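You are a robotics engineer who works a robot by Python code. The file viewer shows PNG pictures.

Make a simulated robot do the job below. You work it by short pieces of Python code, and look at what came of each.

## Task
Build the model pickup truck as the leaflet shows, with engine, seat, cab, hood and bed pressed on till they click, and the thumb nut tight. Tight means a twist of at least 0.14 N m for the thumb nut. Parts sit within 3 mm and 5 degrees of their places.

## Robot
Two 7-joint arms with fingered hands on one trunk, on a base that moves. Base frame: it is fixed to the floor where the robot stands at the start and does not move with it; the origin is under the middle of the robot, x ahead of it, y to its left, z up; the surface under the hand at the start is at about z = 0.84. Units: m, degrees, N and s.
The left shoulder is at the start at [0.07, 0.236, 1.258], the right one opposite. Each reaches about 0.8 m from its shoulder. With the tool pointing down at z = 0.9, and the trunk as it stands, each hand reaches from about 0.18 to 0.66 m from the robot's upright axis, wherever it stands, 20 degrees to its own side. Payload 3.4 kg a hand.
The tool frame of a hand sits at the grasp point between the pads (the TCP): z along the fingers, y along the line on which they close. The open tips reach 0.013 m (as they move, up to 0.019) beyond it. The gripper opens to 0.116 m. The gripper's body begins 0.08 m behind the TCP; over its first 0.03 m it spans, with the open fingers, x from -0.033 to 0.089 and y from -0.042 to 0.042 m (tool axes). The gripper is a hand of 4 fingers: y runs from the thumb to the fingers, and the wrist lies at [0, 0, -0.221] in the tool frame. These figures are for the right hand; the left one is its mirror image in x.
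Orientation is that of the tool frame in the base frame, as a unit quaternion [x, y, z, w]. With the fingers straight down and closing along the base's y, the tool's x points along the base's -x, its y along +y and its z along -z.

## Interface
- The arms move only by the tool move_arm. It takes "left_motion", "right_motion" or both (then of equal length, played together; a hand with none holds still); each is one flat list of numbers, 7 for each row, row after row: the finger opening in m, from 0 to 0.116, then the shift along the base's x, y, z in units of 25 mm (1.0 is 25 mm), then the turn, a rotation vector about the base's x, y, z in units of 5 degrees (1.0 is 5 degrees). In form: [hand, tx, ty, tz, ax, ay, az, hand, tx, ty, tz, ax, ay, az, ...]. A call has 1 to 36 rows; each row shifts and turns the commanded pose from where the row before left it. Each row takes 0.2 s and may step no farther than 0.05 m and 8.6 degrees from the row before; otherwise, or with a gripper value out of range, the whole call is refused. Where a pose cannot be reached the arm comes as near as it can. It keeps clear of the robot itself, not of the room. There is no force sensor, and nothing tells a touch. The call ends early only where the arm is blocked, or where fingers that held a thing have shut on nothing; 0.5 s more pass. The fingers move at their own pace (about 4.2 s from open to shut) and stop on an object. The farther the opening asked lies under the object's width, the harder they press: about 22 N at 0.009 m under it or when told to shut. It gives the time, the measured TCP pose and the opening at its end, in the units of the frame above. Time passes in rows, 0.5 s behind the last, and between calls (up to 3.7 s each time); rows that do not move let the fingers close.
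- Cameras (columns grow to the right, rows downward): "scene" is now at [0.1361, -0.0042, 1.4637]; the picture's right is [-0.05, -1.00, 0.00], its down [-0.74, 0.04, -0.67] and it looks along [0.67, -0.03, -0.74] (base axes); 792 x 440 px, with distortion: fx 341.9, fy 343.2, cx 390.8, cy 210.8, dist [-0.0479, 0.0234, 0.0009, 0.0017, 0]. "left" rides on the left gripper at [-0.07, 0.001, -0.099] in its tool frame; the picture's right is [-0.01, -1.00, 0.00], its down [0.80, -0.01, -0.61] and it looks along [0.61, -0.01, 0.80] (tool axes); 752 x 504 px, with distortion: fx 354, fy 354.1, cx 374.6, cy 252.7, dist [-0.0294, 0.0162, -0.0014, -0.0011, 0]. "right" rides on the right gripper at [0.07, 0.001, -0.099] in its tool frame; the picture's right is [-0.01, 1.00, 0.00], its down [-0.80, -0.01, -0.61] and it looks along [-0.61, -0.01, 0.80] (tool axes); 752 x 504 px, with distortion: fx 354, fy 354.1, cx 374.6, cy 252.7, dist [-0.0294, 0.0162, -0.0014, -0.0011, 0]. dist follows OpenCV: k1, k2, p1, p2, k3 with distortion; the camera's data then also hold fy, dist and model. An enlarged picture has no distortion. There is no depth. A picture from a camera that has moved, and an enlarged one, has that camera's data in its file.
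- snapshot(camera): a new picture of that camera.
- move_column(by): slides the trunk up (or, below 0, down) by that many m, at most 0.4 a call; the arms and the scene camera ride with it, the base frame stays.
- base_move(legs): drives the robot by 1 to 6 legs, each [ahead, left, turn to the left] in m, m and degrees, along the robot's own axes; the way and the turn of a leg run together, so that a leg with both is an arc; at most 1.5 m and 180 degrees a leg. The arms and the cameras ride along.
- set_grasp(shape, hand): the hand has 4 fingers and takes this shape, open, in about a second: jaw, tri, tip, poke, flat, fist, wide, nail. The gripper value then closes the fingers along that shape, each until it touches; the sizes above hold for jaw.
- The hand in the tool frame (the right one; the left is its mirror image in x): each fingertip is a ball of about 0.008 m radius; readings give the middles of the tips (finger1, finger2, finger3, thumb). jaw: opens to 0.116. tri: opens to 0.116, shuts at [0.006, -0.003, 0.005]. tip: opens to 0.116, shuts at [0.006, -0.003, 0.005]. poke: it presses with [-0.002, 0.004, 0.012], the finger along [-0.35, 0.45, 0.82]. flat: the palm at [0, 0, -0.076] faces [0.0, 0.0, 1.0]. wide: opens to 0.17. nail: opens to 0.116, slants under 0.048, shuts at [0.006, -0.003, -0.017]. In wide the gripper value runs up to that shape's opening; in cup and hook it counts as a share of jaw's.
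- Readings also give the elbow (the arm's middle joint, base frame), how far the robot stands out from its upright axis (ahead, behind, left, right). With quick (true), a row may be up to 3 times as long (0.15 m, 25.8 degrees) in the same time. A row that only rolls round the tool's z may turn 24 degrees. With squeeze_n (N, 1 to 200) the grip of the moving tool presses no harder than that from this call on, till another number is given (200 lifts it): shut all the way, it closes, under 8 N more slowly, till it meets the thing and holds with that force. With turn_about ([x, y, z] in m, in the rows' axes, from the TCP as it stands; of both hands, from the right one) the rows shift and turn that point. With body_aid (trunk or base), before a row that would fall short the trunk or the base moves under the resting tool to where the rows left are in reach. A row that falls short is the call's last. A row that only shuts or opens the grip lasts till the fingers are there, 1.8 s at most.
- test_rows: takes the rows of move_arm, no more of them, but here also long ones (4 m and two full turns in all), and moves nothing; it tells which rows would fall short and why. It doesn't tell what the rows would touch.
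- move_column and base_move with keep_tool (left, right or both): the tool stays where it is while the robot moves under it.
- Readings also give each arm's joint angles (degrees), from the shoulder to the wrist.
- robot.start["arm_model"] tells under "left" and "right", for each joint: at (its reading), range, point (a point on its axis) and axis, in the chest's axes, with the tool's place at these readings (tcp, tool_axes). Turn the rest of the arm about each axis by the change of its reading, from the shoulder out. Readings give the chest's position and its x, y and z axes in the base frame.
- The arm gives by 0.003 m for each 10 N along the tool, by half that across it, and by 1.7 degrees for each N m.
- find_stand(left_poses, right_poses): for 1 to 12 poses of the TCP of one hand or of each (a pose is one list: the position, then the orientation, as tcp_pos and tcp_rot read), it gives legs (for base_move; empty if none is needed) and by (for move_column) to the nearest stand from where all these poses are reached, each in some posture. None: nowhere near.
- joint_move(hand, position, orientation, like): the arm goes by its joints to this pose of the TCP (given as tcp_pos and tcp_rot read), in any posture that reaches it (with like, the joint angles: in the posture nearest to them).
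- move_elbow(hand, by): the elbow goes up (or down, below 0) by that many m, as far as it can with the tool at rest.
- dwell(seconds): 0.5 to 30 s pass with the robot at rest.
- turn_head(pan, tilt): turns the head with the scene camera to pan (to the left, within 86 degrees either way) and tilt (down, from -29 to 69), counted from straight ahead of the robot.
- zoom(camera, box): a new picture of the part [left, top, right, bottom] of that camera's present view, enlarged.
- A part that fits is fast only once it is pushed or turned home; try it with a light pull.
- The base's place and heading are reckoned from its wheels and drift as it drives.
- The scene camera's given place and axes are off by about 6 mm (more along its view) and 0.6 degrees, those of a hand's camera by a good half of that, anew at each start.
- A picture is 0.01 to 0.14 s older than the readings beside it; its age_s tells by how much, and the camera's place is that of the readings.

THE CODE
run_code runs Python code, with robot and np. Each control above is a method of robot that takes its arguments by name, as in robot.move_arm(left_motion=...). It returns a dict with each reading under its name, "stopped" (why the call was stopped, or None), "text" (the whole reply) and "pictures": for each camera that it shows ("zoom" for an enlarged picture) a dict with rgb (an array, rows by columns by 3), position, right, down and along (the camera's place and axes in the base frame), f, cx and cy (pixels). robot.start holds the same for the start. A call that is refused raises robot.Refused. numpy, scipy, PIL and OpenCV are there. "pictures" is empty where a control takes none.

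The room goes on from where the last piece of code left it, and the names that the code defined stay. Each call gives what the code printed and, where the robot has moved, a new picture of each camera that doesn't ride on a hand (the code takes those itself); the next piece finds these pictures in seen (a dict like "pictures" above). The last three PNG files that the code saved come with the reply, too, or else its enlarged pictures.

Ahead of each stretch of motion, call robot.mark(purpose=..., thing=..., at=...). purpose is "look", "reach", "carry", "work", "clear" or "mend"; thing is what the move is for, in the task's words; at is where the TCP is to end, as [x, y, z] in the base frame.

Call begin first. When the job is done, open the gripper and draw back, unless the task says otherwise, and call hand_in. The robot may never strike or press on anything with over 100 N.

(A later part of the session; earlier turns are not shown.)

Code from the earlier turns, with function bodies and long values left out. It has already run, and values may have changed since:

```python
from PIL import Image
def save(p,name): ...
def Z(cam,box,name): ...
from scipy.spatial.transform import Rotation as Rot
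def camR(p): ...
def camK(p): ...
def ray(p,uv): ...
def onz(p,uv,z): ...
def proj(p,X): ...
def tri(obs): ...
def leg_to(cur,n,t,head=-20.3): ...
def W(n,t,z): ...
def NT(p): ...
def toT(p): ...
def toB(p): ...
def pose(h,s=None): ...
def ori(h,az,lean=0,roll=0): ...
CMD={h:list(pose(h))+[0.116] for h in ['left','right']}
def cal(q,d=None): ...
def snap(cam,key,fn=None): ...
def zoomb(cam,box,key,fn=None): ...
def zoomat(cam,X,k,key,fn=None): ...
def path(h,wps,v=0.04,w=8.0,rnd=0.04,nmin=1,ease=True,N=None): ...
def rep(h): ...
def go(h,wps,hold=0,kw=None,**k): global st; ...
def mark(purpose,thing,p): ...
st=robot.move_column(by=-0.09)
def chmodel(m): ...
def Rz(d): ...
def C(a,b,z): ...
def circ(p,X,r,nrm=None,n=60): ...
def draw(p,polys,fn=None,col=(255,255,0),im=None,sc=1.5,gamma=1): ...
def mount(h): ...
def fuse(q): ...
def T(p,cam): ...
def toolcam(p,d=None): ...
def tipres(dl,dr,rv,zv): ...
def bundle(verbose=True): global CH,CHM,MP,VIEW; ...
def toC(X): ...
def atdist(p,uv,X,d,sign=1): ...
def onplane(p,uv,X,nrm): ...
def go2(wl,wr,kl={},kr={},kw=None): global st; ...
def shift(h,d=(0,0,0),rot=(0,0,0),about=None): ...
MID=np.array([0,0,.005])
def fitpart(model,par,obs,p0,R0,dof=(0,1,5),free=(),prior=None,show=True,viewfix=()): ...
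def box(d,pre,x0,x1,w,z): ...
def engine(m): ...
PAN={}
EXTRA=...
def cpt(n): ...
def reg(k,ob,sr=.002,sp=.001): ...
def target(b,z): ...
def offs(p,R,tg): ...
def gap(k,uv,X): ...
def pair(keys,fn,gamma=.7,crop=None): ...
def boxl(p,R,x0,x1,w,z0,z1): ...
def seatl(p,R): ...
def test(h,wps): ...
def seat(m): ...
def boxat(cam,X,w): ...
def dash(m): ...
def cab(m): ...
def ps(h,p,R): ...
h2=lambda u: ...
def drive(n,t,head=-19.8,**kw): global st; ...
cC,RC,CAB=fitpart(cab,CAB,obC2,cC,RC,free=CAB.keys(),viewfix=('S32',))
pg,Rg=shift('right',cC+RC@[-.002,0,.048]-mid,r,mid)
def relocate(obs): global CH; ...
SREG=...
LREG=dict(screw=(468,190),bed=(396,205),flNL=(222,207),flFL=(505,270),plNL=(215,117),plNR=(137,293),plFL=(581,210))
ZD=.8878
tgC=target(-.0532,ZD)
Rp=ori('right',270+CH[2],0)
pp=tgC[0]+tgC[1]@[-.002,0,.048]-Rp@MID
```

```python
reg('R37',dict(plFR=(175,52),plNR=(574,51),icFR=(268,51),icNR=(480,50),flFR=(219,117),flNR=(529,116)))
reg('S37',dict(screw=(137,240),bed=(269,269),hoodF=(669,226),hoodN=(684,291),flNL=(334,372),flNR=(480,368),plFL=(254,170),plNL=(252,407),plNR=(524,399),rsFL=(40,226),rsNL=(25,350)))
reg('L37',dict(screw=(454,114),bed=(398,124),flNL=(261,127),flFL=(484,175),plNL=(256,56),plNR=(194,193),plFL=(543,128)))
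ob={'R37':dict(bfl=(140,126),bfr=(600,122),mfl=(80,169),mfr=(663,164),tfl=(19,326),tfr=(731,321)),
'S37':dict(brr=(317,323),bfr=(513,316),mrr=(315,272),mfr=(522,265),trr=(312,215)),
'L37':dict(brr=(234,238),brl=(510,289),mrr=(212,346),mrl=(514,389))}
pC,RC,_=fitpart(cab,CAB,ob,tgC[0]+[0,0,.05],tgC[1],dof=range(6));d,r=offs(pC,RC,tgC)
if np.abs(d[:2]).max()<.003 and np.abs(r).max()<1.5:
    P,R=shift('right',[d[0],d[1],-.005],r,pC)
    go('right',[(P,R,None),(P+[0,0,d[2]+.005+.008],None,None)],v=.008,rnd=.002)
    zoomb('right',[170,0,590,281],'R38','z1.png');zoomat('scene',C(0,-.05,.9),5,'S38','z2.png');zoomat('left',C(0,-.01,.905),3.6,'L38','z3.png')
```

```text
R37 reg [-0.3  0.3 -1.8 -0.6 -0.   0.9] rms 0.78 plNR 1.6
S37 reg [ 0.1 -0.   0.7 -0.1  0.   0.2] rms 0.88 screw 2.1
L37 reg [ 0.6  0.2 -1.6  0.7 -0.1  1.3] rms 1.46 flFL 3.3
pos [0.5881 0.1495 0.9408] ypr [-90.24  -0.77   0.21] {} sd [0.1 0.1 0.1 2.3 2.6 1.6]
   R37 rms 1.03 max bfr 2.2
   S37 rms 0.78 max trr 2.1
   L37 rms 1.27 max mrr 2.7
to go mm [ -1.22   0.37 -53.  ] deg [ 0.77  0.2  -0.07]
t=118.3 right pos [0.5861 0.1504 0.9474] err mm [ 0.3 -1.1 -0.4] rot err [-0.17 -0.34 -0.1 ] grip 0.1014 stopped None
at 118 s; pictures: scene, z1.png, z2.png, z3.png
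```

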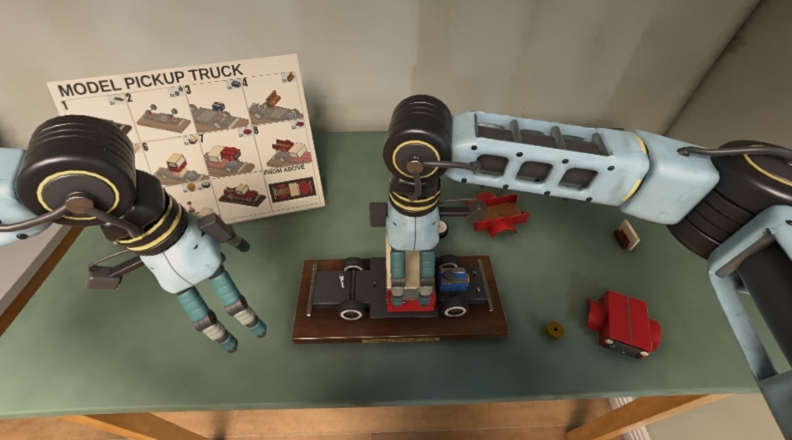

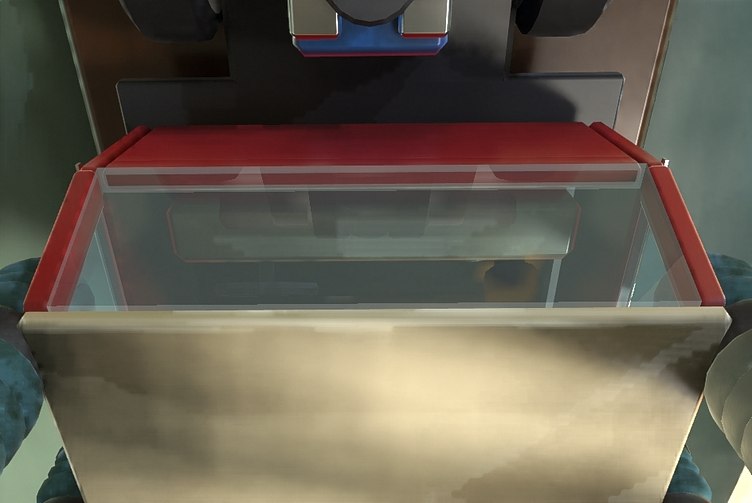

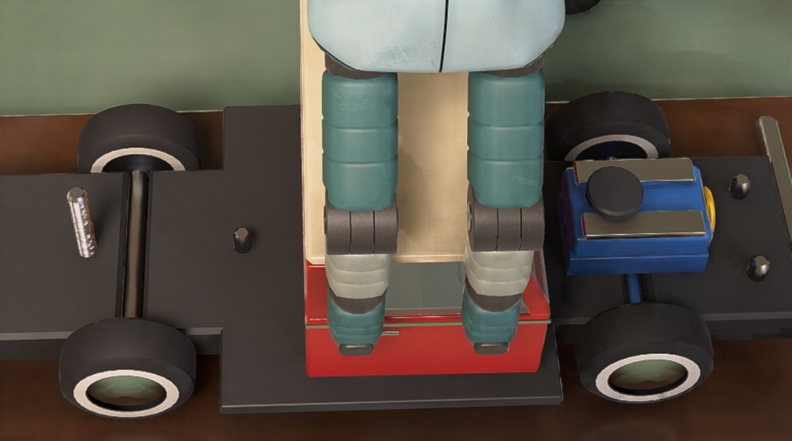

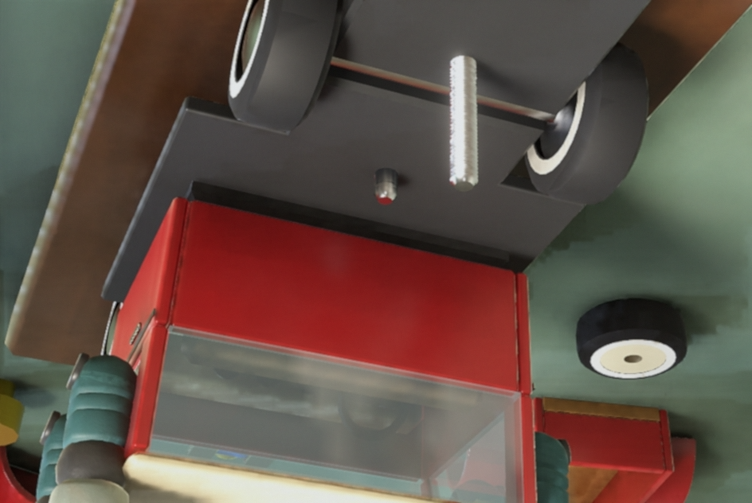

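```python
reg('R38',dict(plFR=(117,83),plNR=(623,76),icFR=(236,80),icNR=(505,76)))
reg('S38',dict(screw=(76,194),bed=(242,233),hoodF=(743,179),hoodN=(762,261),plFL=(223,107),plNL=(221,406),plNR=(563,396)))
LREG=dict(screw=(464,185),bed=(385,201),plNL=(187,104),plNR=(102,295),plFL=(587,205));reg('L38',LREG)
ob={'R38':ob['R37'],
'S38':dict(brr=(307,377),bfr=(540,372),mrr=(306,323),mfr=(550,318),trr=(304,258)),
'L38':dict(brr=(177,197),brl=(527,275),mrr=(156,321),mrl=(532,393))}
pC,RC,_=fitpart(cab,CAB,ob,tgC[0]+[0,0,.008],tgC[1],dof=range(6));d,r=offs(pC,RC,tgC)
if np.abs(d[:2]).max()<.002 and np.abs(r).max()<1.2:
    P,R=shift('right',[d[0],d[1],-.0005],r*.8,pC)
    go('right',[(P,R,None),(P+[0,0,d[2]+.001],None,None)],v=.0015,rnd=.0005,ease=False)
    zoomb('right',[170,0,590,281],'R39','z1.png');zoomat('scene',C(0,-.05,.9),5,'S39','z2.png');zoomat('left',C(0,-.01,.905),3.6,'L39','z3.png')
```

```text
R38 reg [-0.4  0.  -1.1 -1.2  0.5  0.3] rms 1.04 icNR 2.2
S38 reg [ 0.3 -0.1  0.6 -0.4 -0.1  0.2] rms 0.74 plNR 1.6
L38 reg [-0.3  0.2 -4.   0.7  0.1  0.8] rms 1.38 plNL 2.9
pos [0.5869 0.1484 0.8953] ypr [-90.62   0.29   0.02] {} sd [0.1 0.1 0.2 2.6 2.8 1.6]
   R38 rms 1.67 max bfr 3.8
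   S38 rms 2.18 max bfr 3.6
   L38 rms 1.6 max mrr 2.7
to go mm [-0.06  1.42 -7.53] deg [-0.29  0.02  0.31]
t=119.7 right pos [0.586  0.1541 0.9421] err mm [0.3 0.9 1.3] rot err [-0.03 -0.3   0.07] grip 0.1014 stopped None
at 120 s; pictures: scene, z1.png, z2.png, z3.png
```

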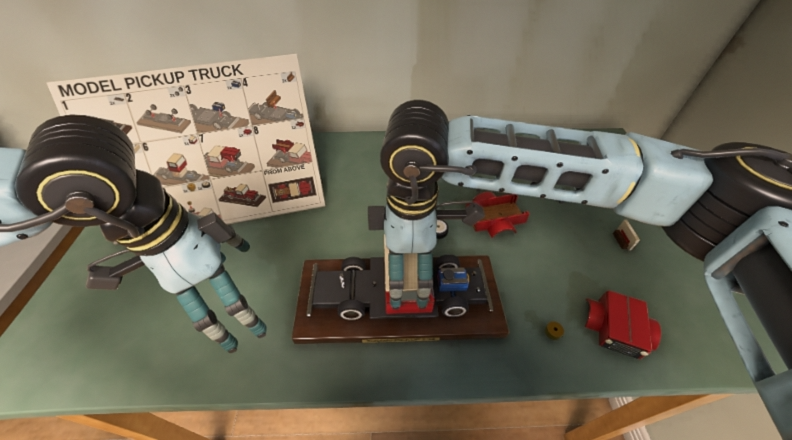

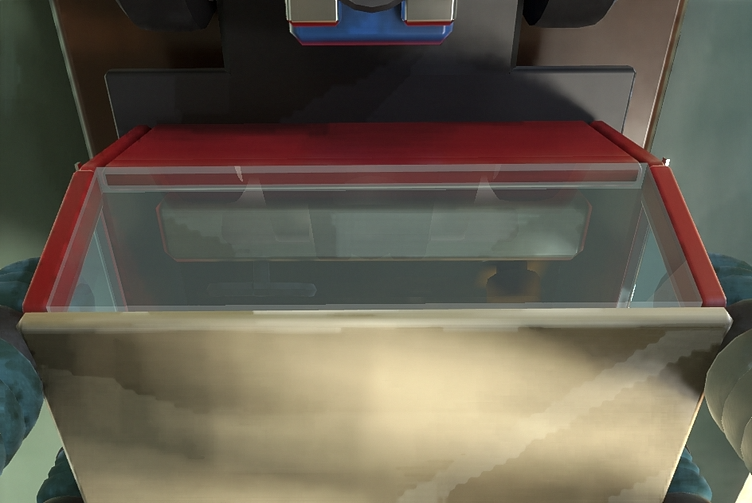

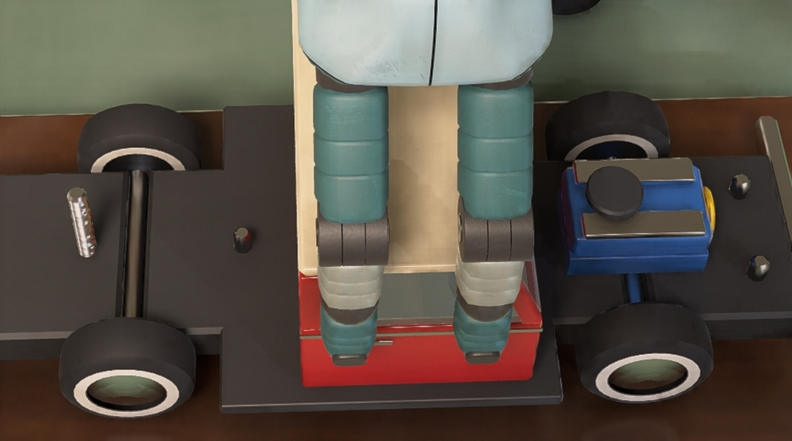

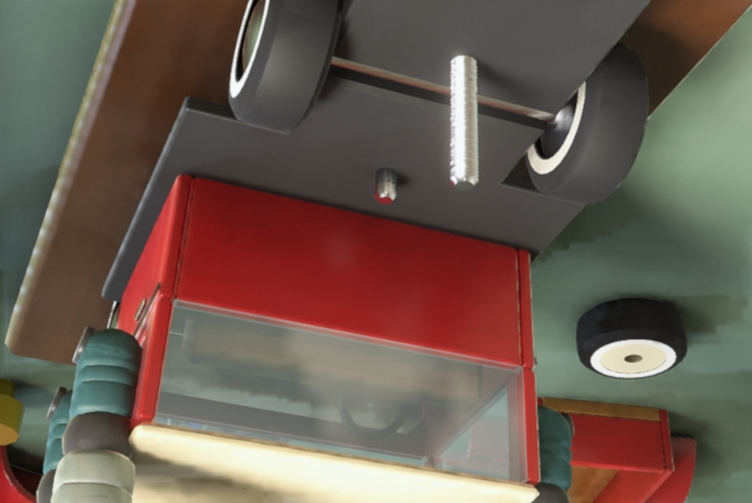

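```python
SREG=dict(screw=(76,194),bed=(242,233),hoodF=(743,179),hoodN=(762,261),plFL=(223,107),plNL=(221,406),plNR=(563,396))
reg('R39',dict(plFR=(105,74),plNR=(635,70),icFR=(229,72),icNR=(511,69)));reg('S39',SREG);reg('L39',LREG)
ob={'R39':dict(bfl=(142,125),bfr=(602,120),mfl=(80,169),mfr=(663,163),tfl=(19,327),tfr=(732,322)),
'S39':dict(brr=(302,386),bfr=(532,380),mrr=(300,333),mfr=(542,328),trr=(298,269)),
'L39':dict(brr=(181,174),brl=(530,251),mrr=(161,295),mrl=(536,368))}
pC,RC,_=fitpart(cab,CAB,ob,tgC[0]+[0,0,.002],tgC[1],dof=range(6));d,r=offs(pC,RC,tgC)
if d[2]>-.0032:
    bxL=boxat('left',C(-.005,-.018,.893),125);zoomb('left',bxL,'a')
    mark('work','cab',CMD['right'][0]+[0,0,-.002])
    go('right',[(CMD['right'][0]+[0,d[1]*.5,-.010],None,None)],v=.002,ease=False)
    zoomb('left',bxL,'b');pair(['a','b'],'z1.png');zoomb('right',[170,0,590,281],'R40');pair(['R39','R40'],'z2.png')
```

```text
R39 reg [ 0.3 -0.3 -0.6 -1.  -0.8  0.4] rms 1.02 icNR 2.0
S39 reg [ 0.4 -0.1  0.6 -0.3 -0.1  0.4] rms 0.74 plNR 1.6
L39 reg [-0.2  0.3 -4.   0.9  0.   0.8] rms 1.39 plNL 2.9
pos [0.5867 0.1504 0.8895] ypr [-90.28   0.02  -0.06] {} sd [0.1 0.2 0.2 2.9 3.  1.6]
   R39 rms 2.28 max bfl 4.7
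   S39 rms 2.02 max mfr 3.6
   L39 rms 2.07 max mrr 3.0
to go mm [ 0.09 -0.54 -1.68] deg [-0.02 -0.06 -0.02]
t=121.3 right pos [0.5859 0.1534 0.9415] err mm [ 0.1  0.5 10.7] rot err [ 0.06 -0.36  0.07] grip 0.1014 stopped None
at 121 s; pictures: scene, z1.png, z2.png
```

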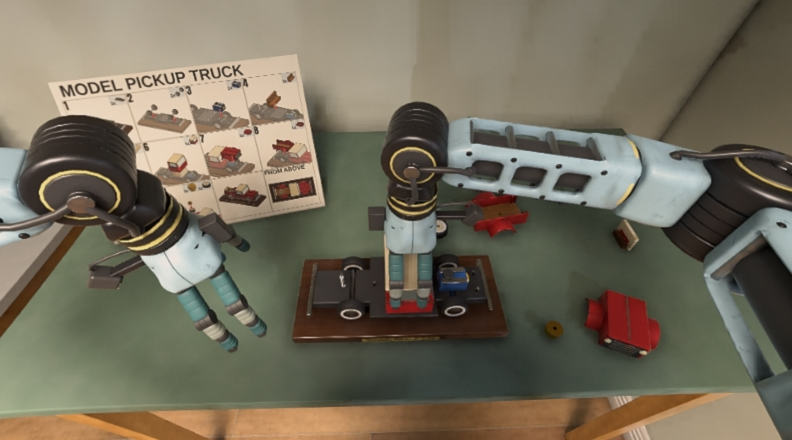

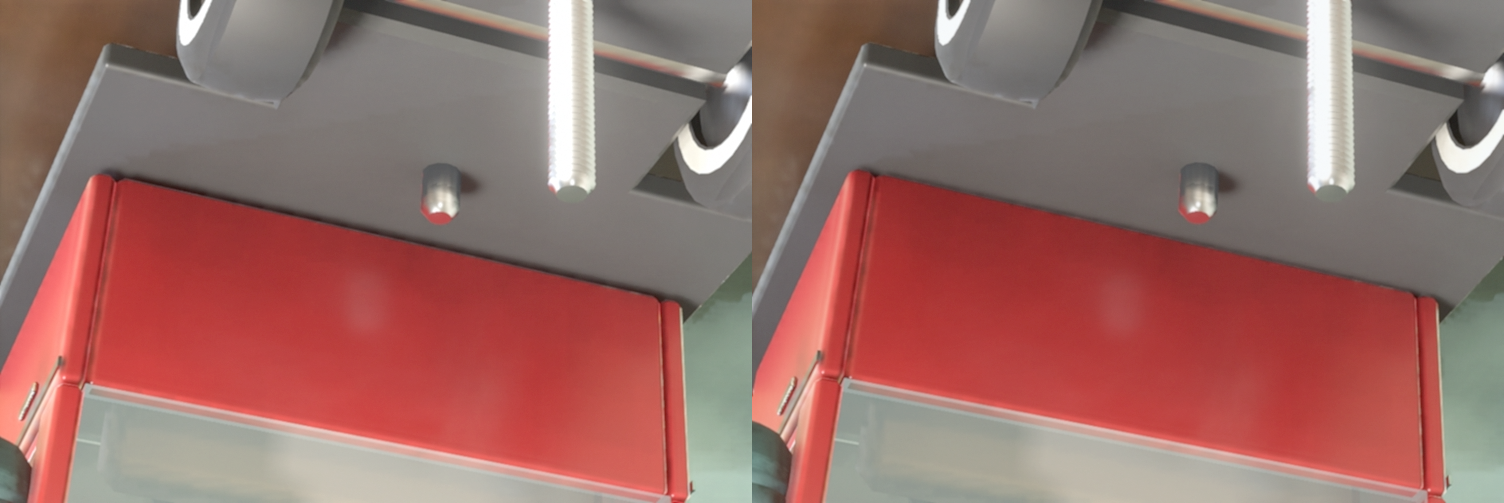

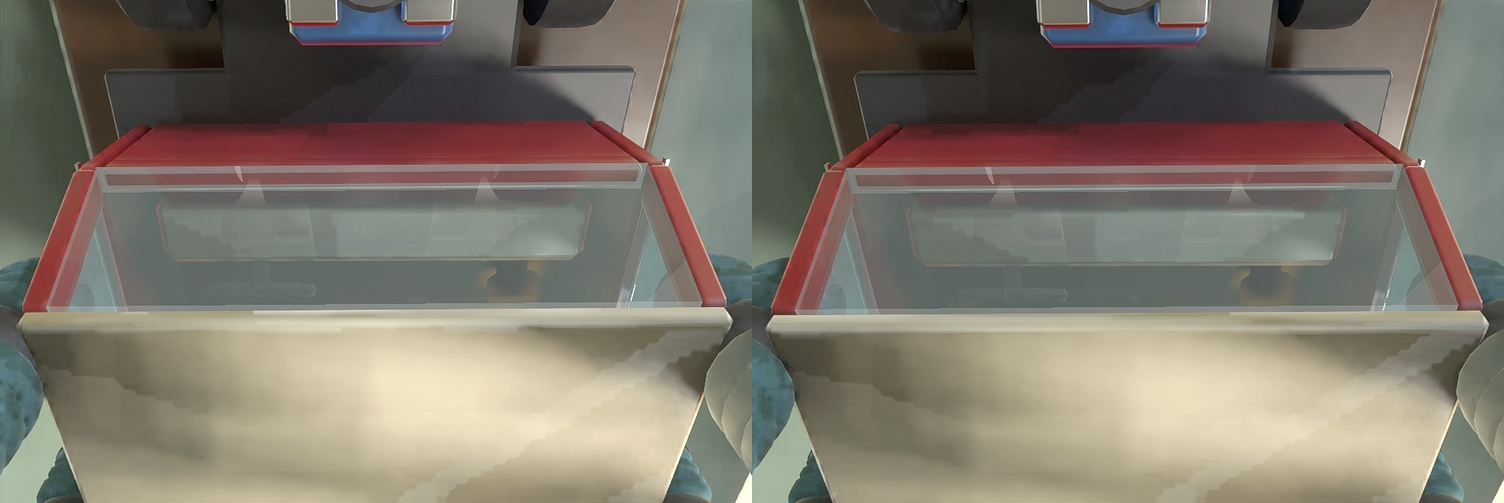

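```python
go('right',[(CMD['right'][0]+[0,0,.0135],None,None)],v=.0025,ease=False,kw=dict(squeeze_n=4))
print(st['right_fingertips'])
zoomb('left',bxL,'c');pair(['b','c'],'z1.png');zoomb('right',[170,0,590,281],'R41');pair(['R40','R41'],'z2.png')
Image.fromarray(np.hstack([PAN[7],PAN[12]])).save('z3.png')
```

```text
t=122.8 right pos [0.5866 0.153  0.9442] err mm [ 0.8  0.1 -0.1] rot err [ 0.04 -0.2   0.07] grip 0.1073 stopped None
[[0.0194, 0.0598, 0.0061], [-0.0192, 0.0589, 0.0058], [-0.0192, -0.0588, 0.0063], [0.0186, -0.0588, 0.0055]]
at 123 s; pictures: scene, z1.png, z2.png, z3.png
```

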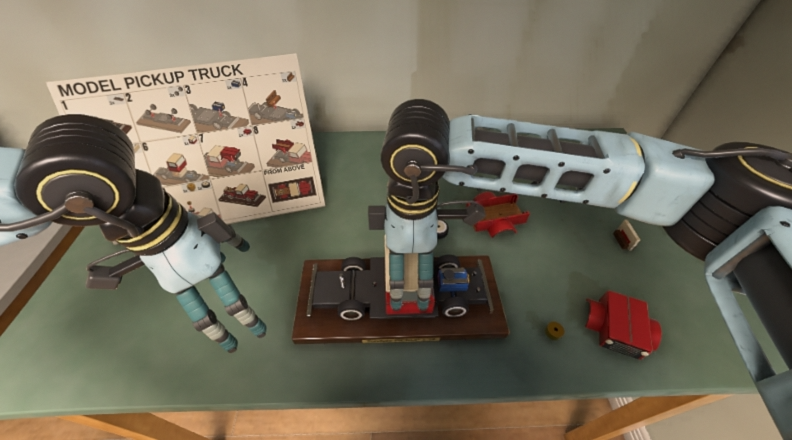

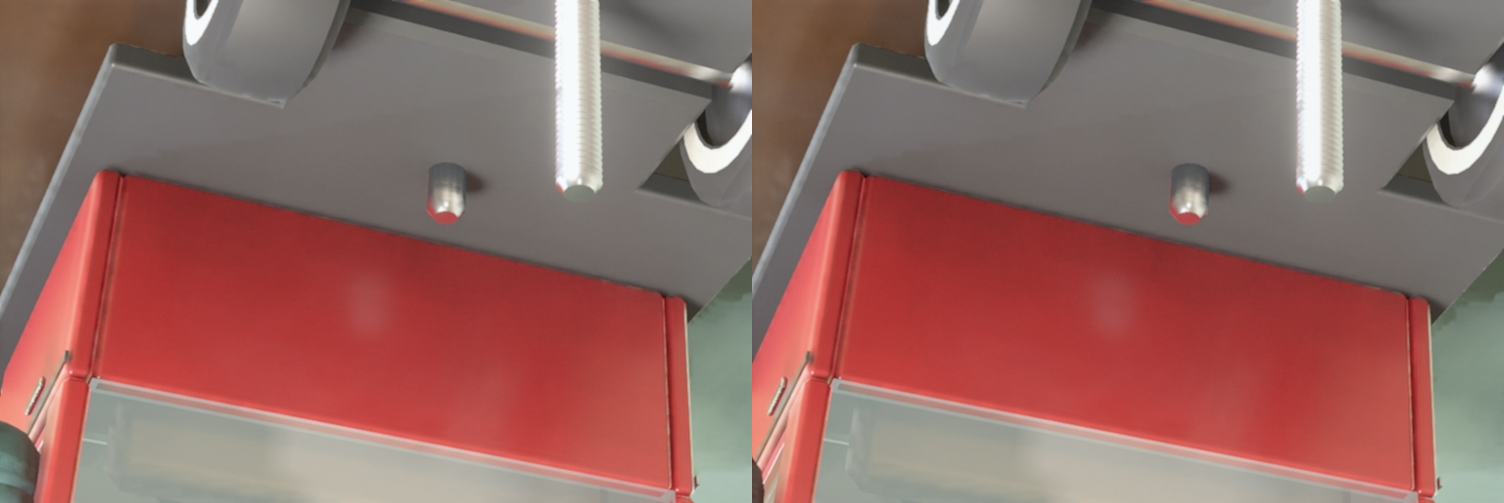

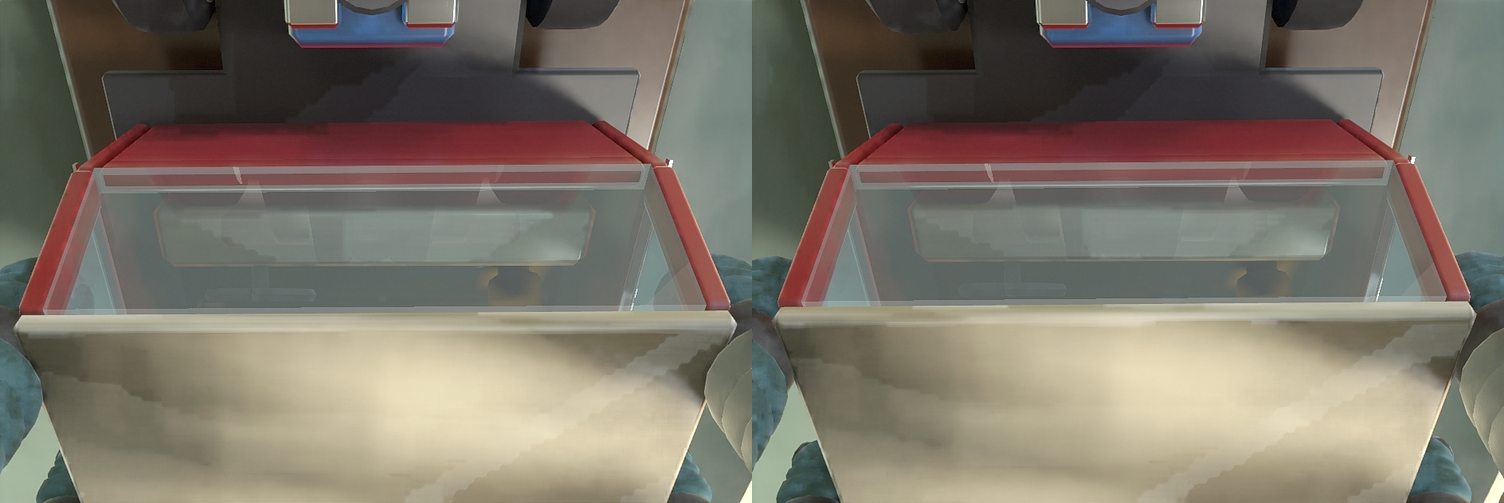

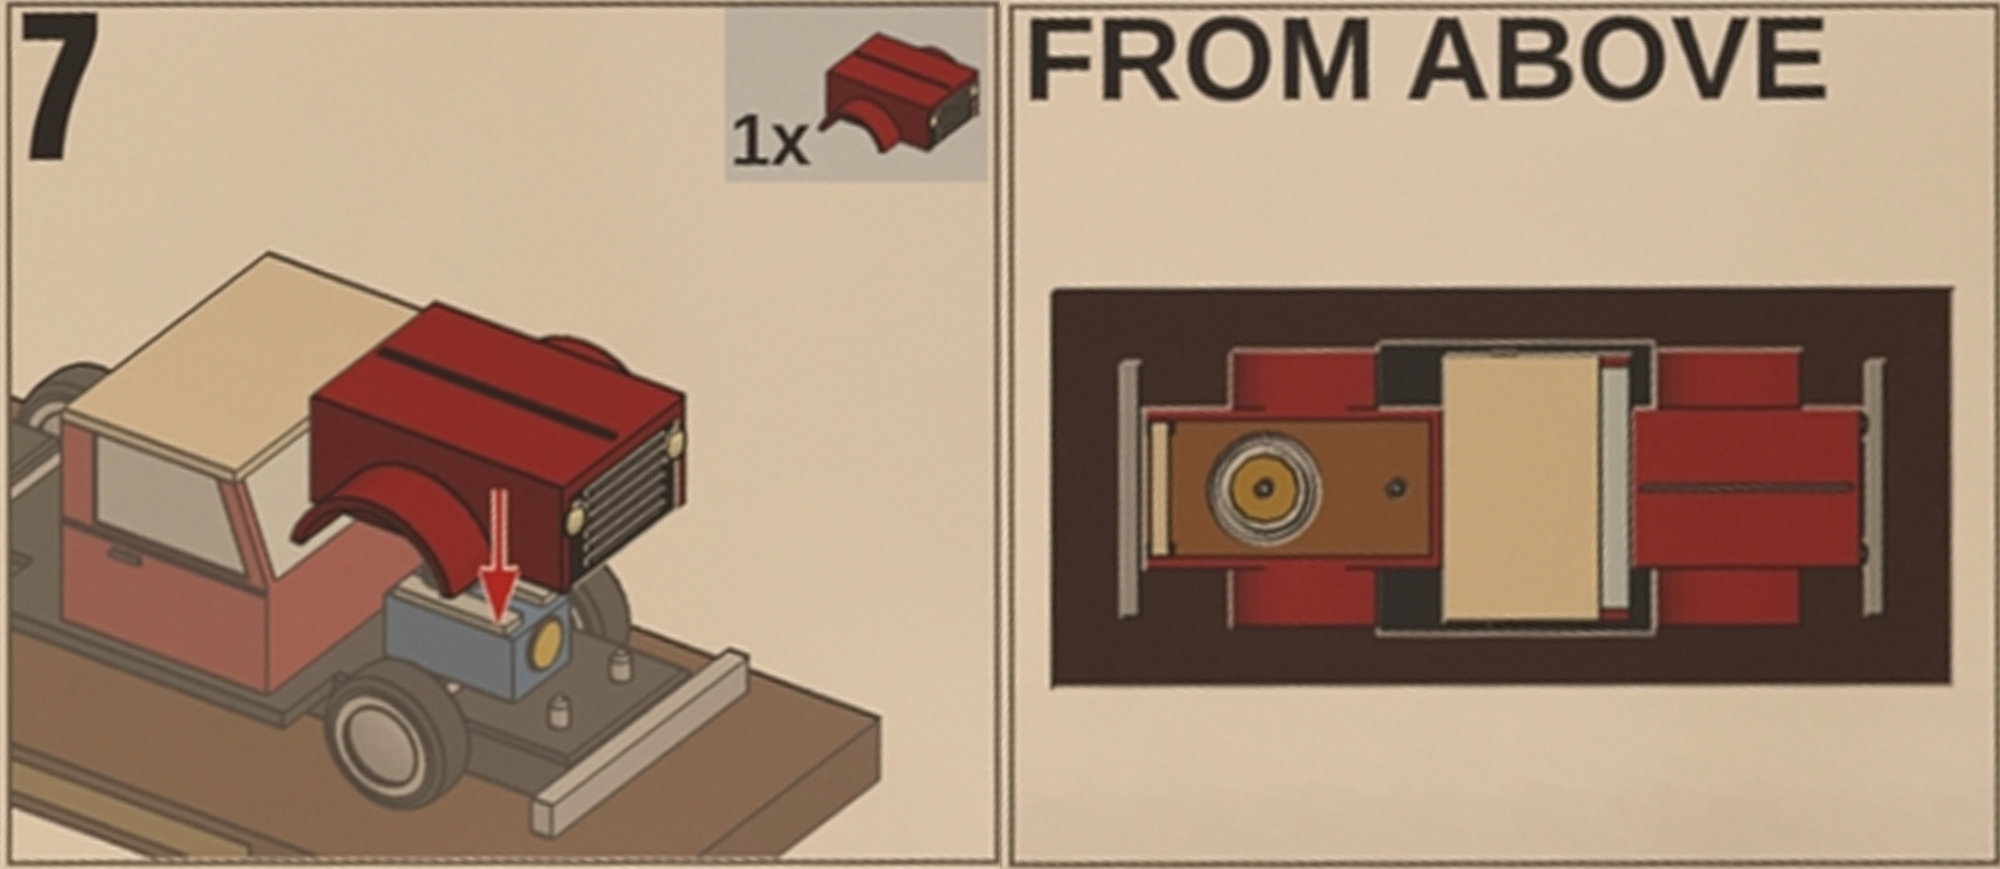

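```python
P=CMD['right'][0]
rows=[[.087,0,0,0,0,0,0]]*4+[[.087,0,0,.05,0,0,0]]*2
st=robot.move_arm(right_motion=sum(rows,[]),squeeze_n=10);CMD['right'][0]=P+[0,0,.0025];rep('right')
print(st['right_fingertips'])
zoomb('left',bxL,'d');pair(['c','d'],'z1.png');zoomb('right',[170,0,590,281],'R42');pair(['R41','R42'],'z2.png')
zoomat('scene',np.array([.52,-.19,.86]),4.5,'S42h');pair(['S42h','S32hood'],'z3.png')
```

```text
t=124.5 right pos [0.5851 0.1542 0.947 ] err mm [-0.7  1.3  0.2] rot err [-0.03 -0.3   0.07] grip 0.1065 stopped None
[[0.0195, 0.0578, 0.006], [-0.0191, 0.058, 0.0059], [-0.0186, -0.0579, 0.0054], [0.0192, -0.058, 0.0059]]
at 125 s; pictures: scene, z1.png, z2.png, z3.png
```

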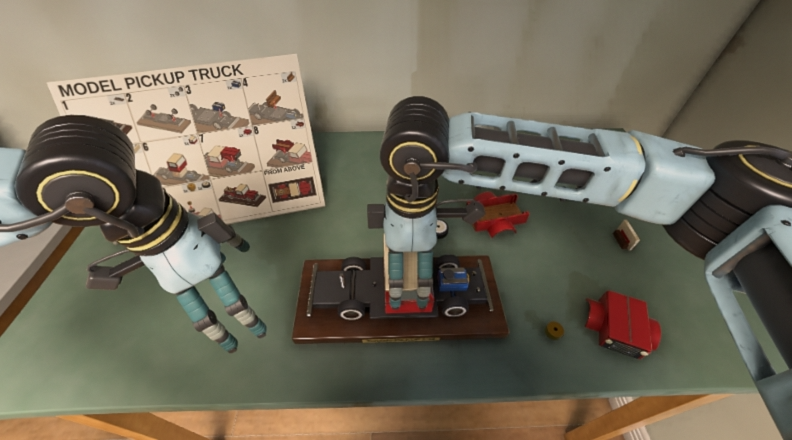

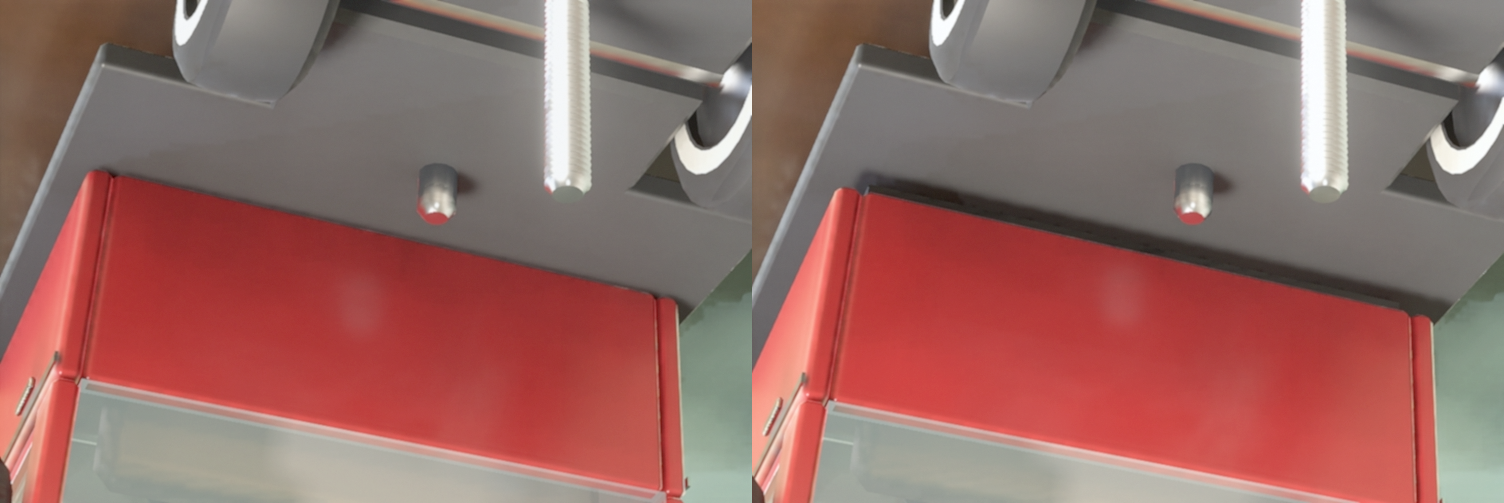

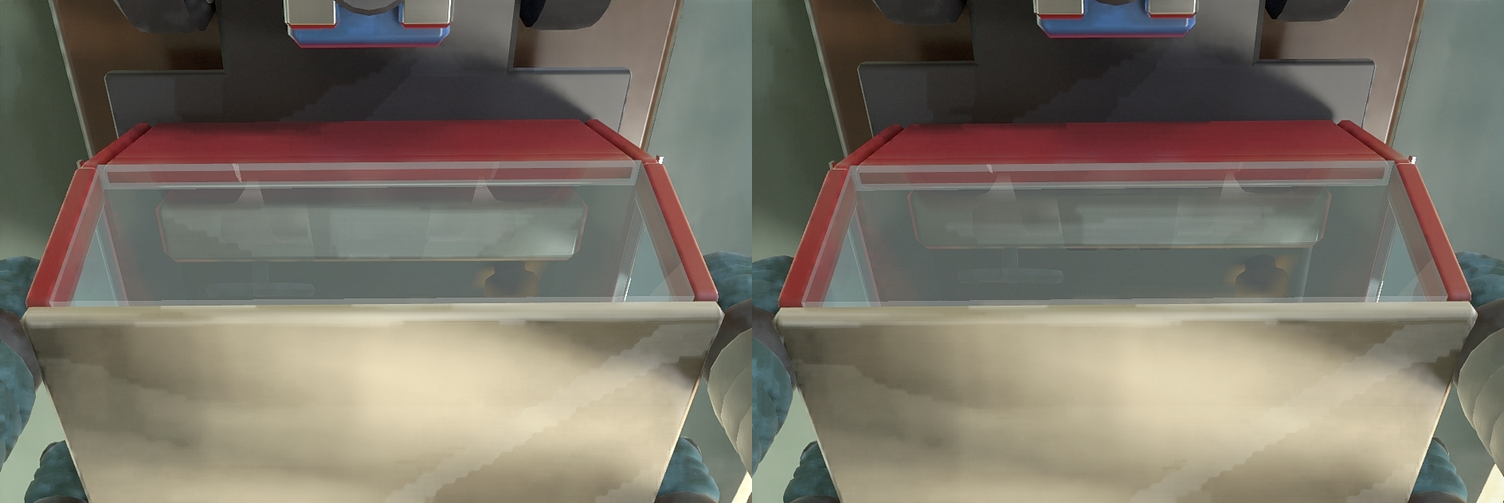

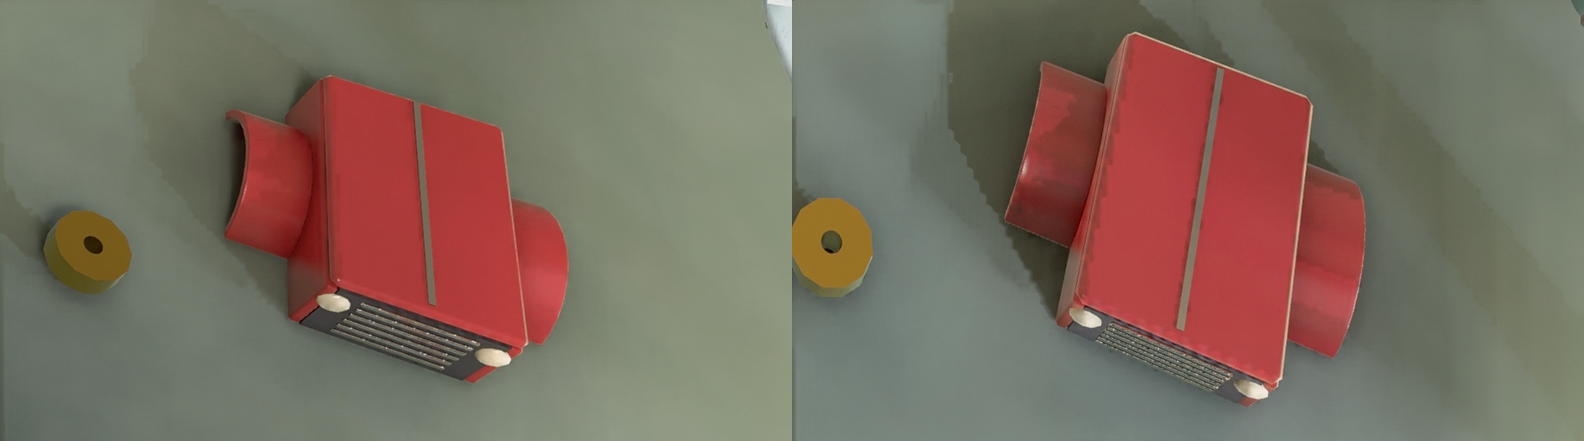

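```python
mark('mend','cab',CMD['right'][0]+[0,0,.007])
go('right',[(CMD['right'][0]+[0,0,.007],None,None)],v=.002,ease=False,kw=dict(squeeze_n=4))
print(st['right_fingertips'])
zoomb('left',bxL,'e');pair(['d','e'],'z1.png');zoomb('right',[170,0,590,281],'R43');pair(['R42','R43'],'z2.png');zoomat('scene',C(0,-.05,.9),5,'S43','z3.png')
```

```text
t=125.9 right pos [0.5851 0.154  0.9543] err mm [-0.6  1.1  0.5] rot err [-0.03 -0.3   0.07] grip 0.1071 stopped None
[[0.0189, 0.0589, 0.0056], [-0.0191, 0.0591, 0.0056], [-0.0189, -0.0589, 0.0057], [0.019, -0.0595, 0.0067]]
at 126 s; pictures: scene, z1.png, z2.png, z3.png
```

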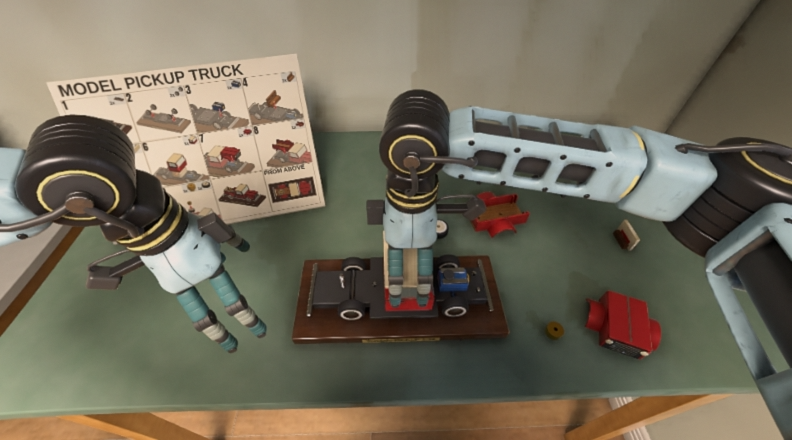

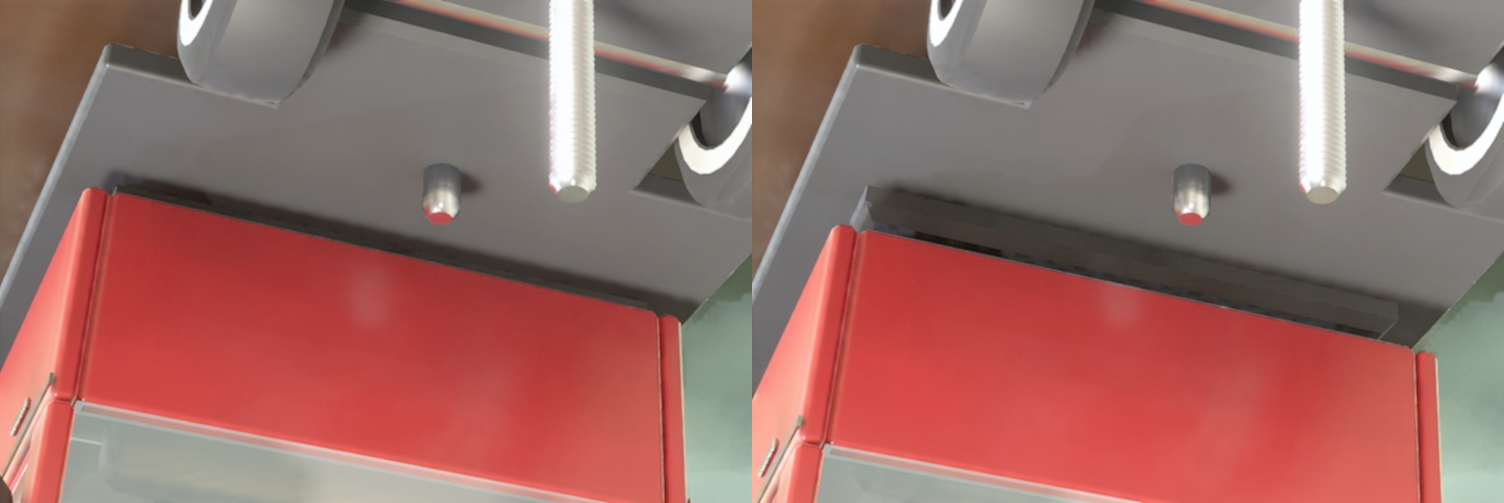

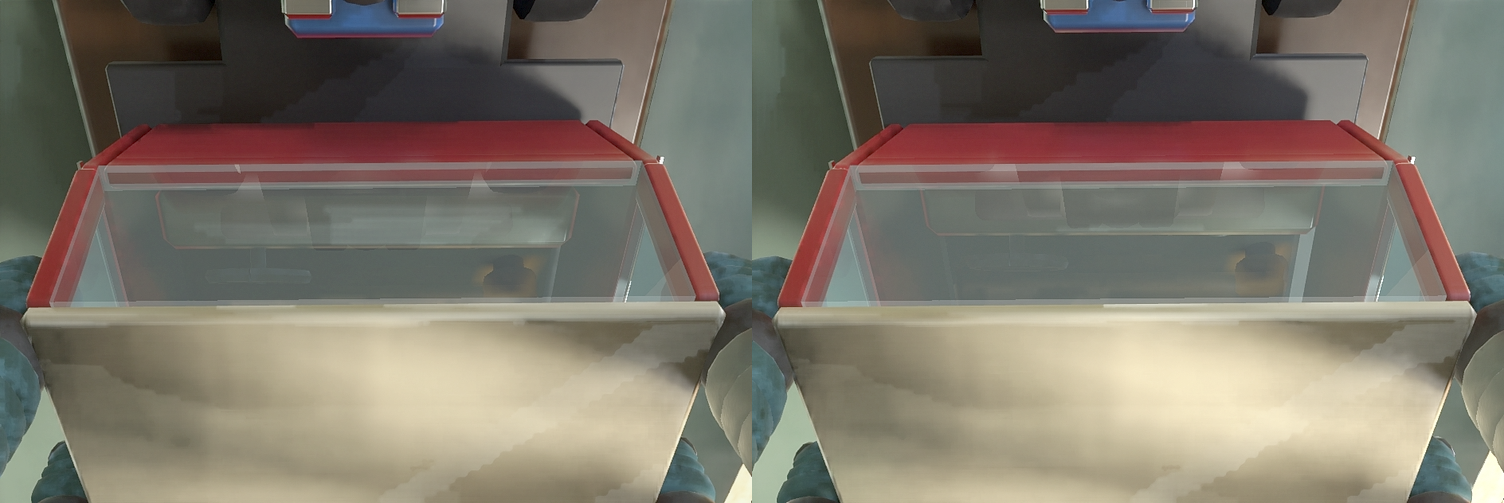

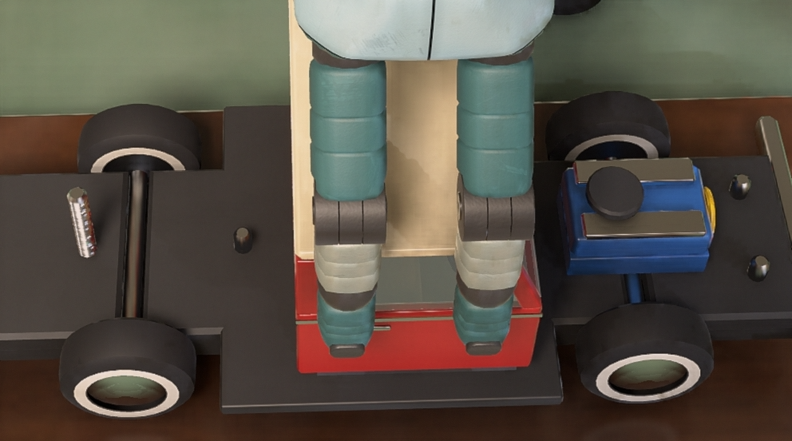

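```python
P=CMD['right'][0]
go('right',[(P+[0,-.0007,-.002],None,None),(P+[0,-.0007,-.0105],None,None)],v=.0017,rnd=.0005,ease=False,kw=dict(squeeze_n=200))
zoomb('left',bxL,'f');pair(['c','f'],'z1.png');zoomb('right',[170,0,590,281],'R44');pair(['R41','R44'],'z2.png')
```

```text
t=127.6 right pos [0.5863 0.1525 0.9441] err mm [0.6 0.3 0.8] rot err [-0.03 -0.3   0.07] grip 0.1039 stopped None
at 128 s; pictures: scene, z1.png, z2.png
```

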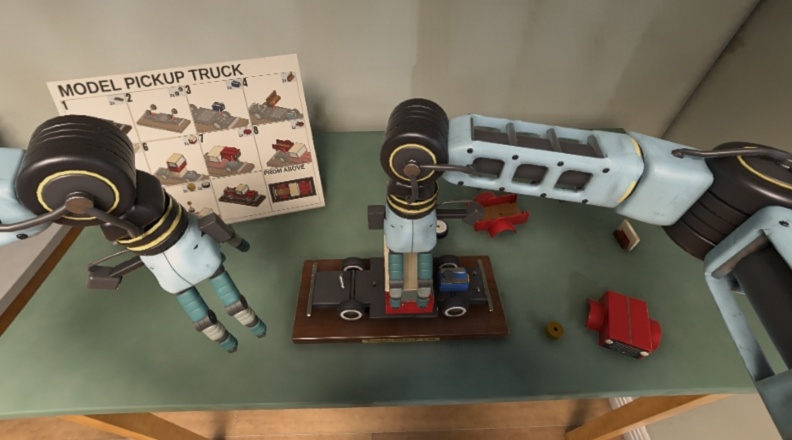

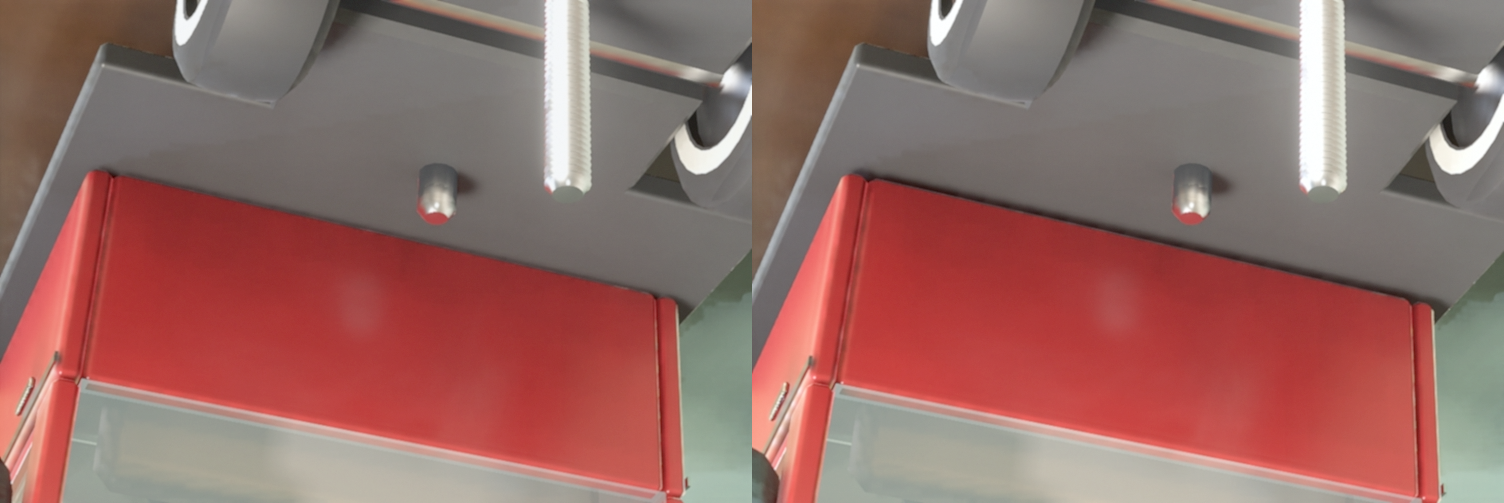

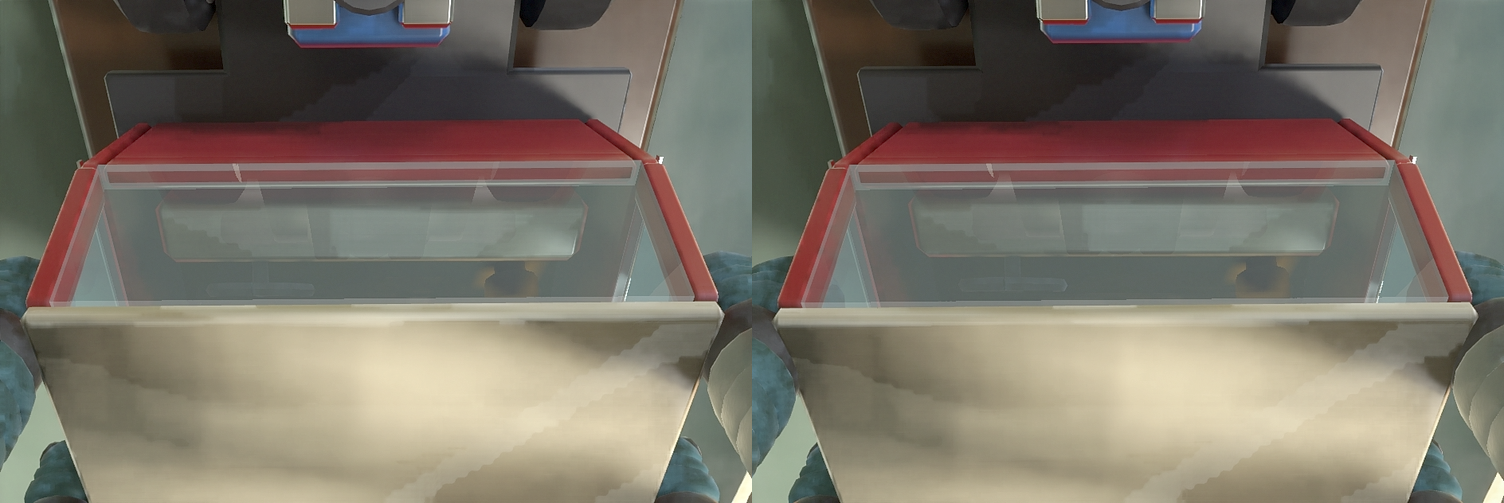

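```python
mark('work','cab',CMD['right'][0]+[0,0,-.0015])
go('right',[(CMD['right'][0]+[0,0,-.010],None,None)],v=.002,ease=False)
zoomb('left',bxL,'g');zoomb('right',[170,0,590,281],'R45')
go('right',[(CMD['right'][0]+[0,0,.0125],None,None)],v=.002,ease=False,kw=dict(squeeze_n=3))
print(st['right_fingertips'])
zoomb('left',bxL,'h');pair(['g','h'],'z1.png');zoomb('right',[170,0,590,281],'R46');pair(['R44','R46'],'z2.png')
def hood(m):
    d={};box(d,'b',-m['L'],m['L'],m['W'],0);box(d,'t',-m['L'],m['L'],m['W'],m['H']);box(d,'f',m['fx']-m['fl'],m['fx']+m['fl'],m['fw'],m['fz'])
    d['sr']=np.array([-m['s'],0,m['sz']]);d['sf']=np.array([m['s'],0,m['sz']])
    d['hl']=np.array([m['hx'],m['hy'],m['hz']]);d['hr']=np.array([m['hx'],-m['hy'],m['hz']]);return d
HOOD=dict(L=.043,W=.029,H=.033,fx=-.0075,fl=.026,fw=.05,fz=.004,s=.04,sz=.0345,hx=.045,hy=.024,hz=.024)
obH={'S42h':dict(bfr=(290,318),bfl=(476,382),brr=(291,111),trr=(329,76),trl=(502,129),tfr=(337,280),tfl=(526,342),sr=(417,102),sf=(432,303),hr=(333,302),hl=(492,357),frr=(227,111),ffr=(226,237))}
cH,RH,HOOD=fitpart(hood,HOOD,obH,np.array([.51,-.19,.8405]),Rz(155),free=['L','W','H','s','hy','hz','fw','fl'])
```

```text
t=129.0 right pos [0.5851 0.1525 0.9421] err mm [-0.6  0.3  8.8] rot err [ 0.13 -0.27  0.07] grip 0.1031 stopped None
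t=130.9 right pos [0.5858 0.1519 0.9452] err mm [ 0.  -0.3 -0.6] rot err [ 0.04 -0.2   0.07] grip 0.1079 stopped None
[[0.0188, 0.0596, 0.0062], [-0.0195, 0.059, 0.0052], [-0.0191, -0.0594, 0.0057], [0.0196, -0.0601, 0.0052]]
pos [ 0.5213 -0.1934  0.8405] ypr [155.84   0.     0.  ] {'L': 42.1, 'W': 28.9, 'H': 32.7, 's': 39.9, 'hy': 24.3, 'hz': 21.8, 'fw': 52.4, 'fl': 28.0} sd [0.2 0.3 3.2 0.3 0.2 0.5 0.4 0.3 0.8 0.4 1.1]
   S42h rms 2.45 max frr 6.6
at 131 s; pictures: scene, z1.png, z2.png
```

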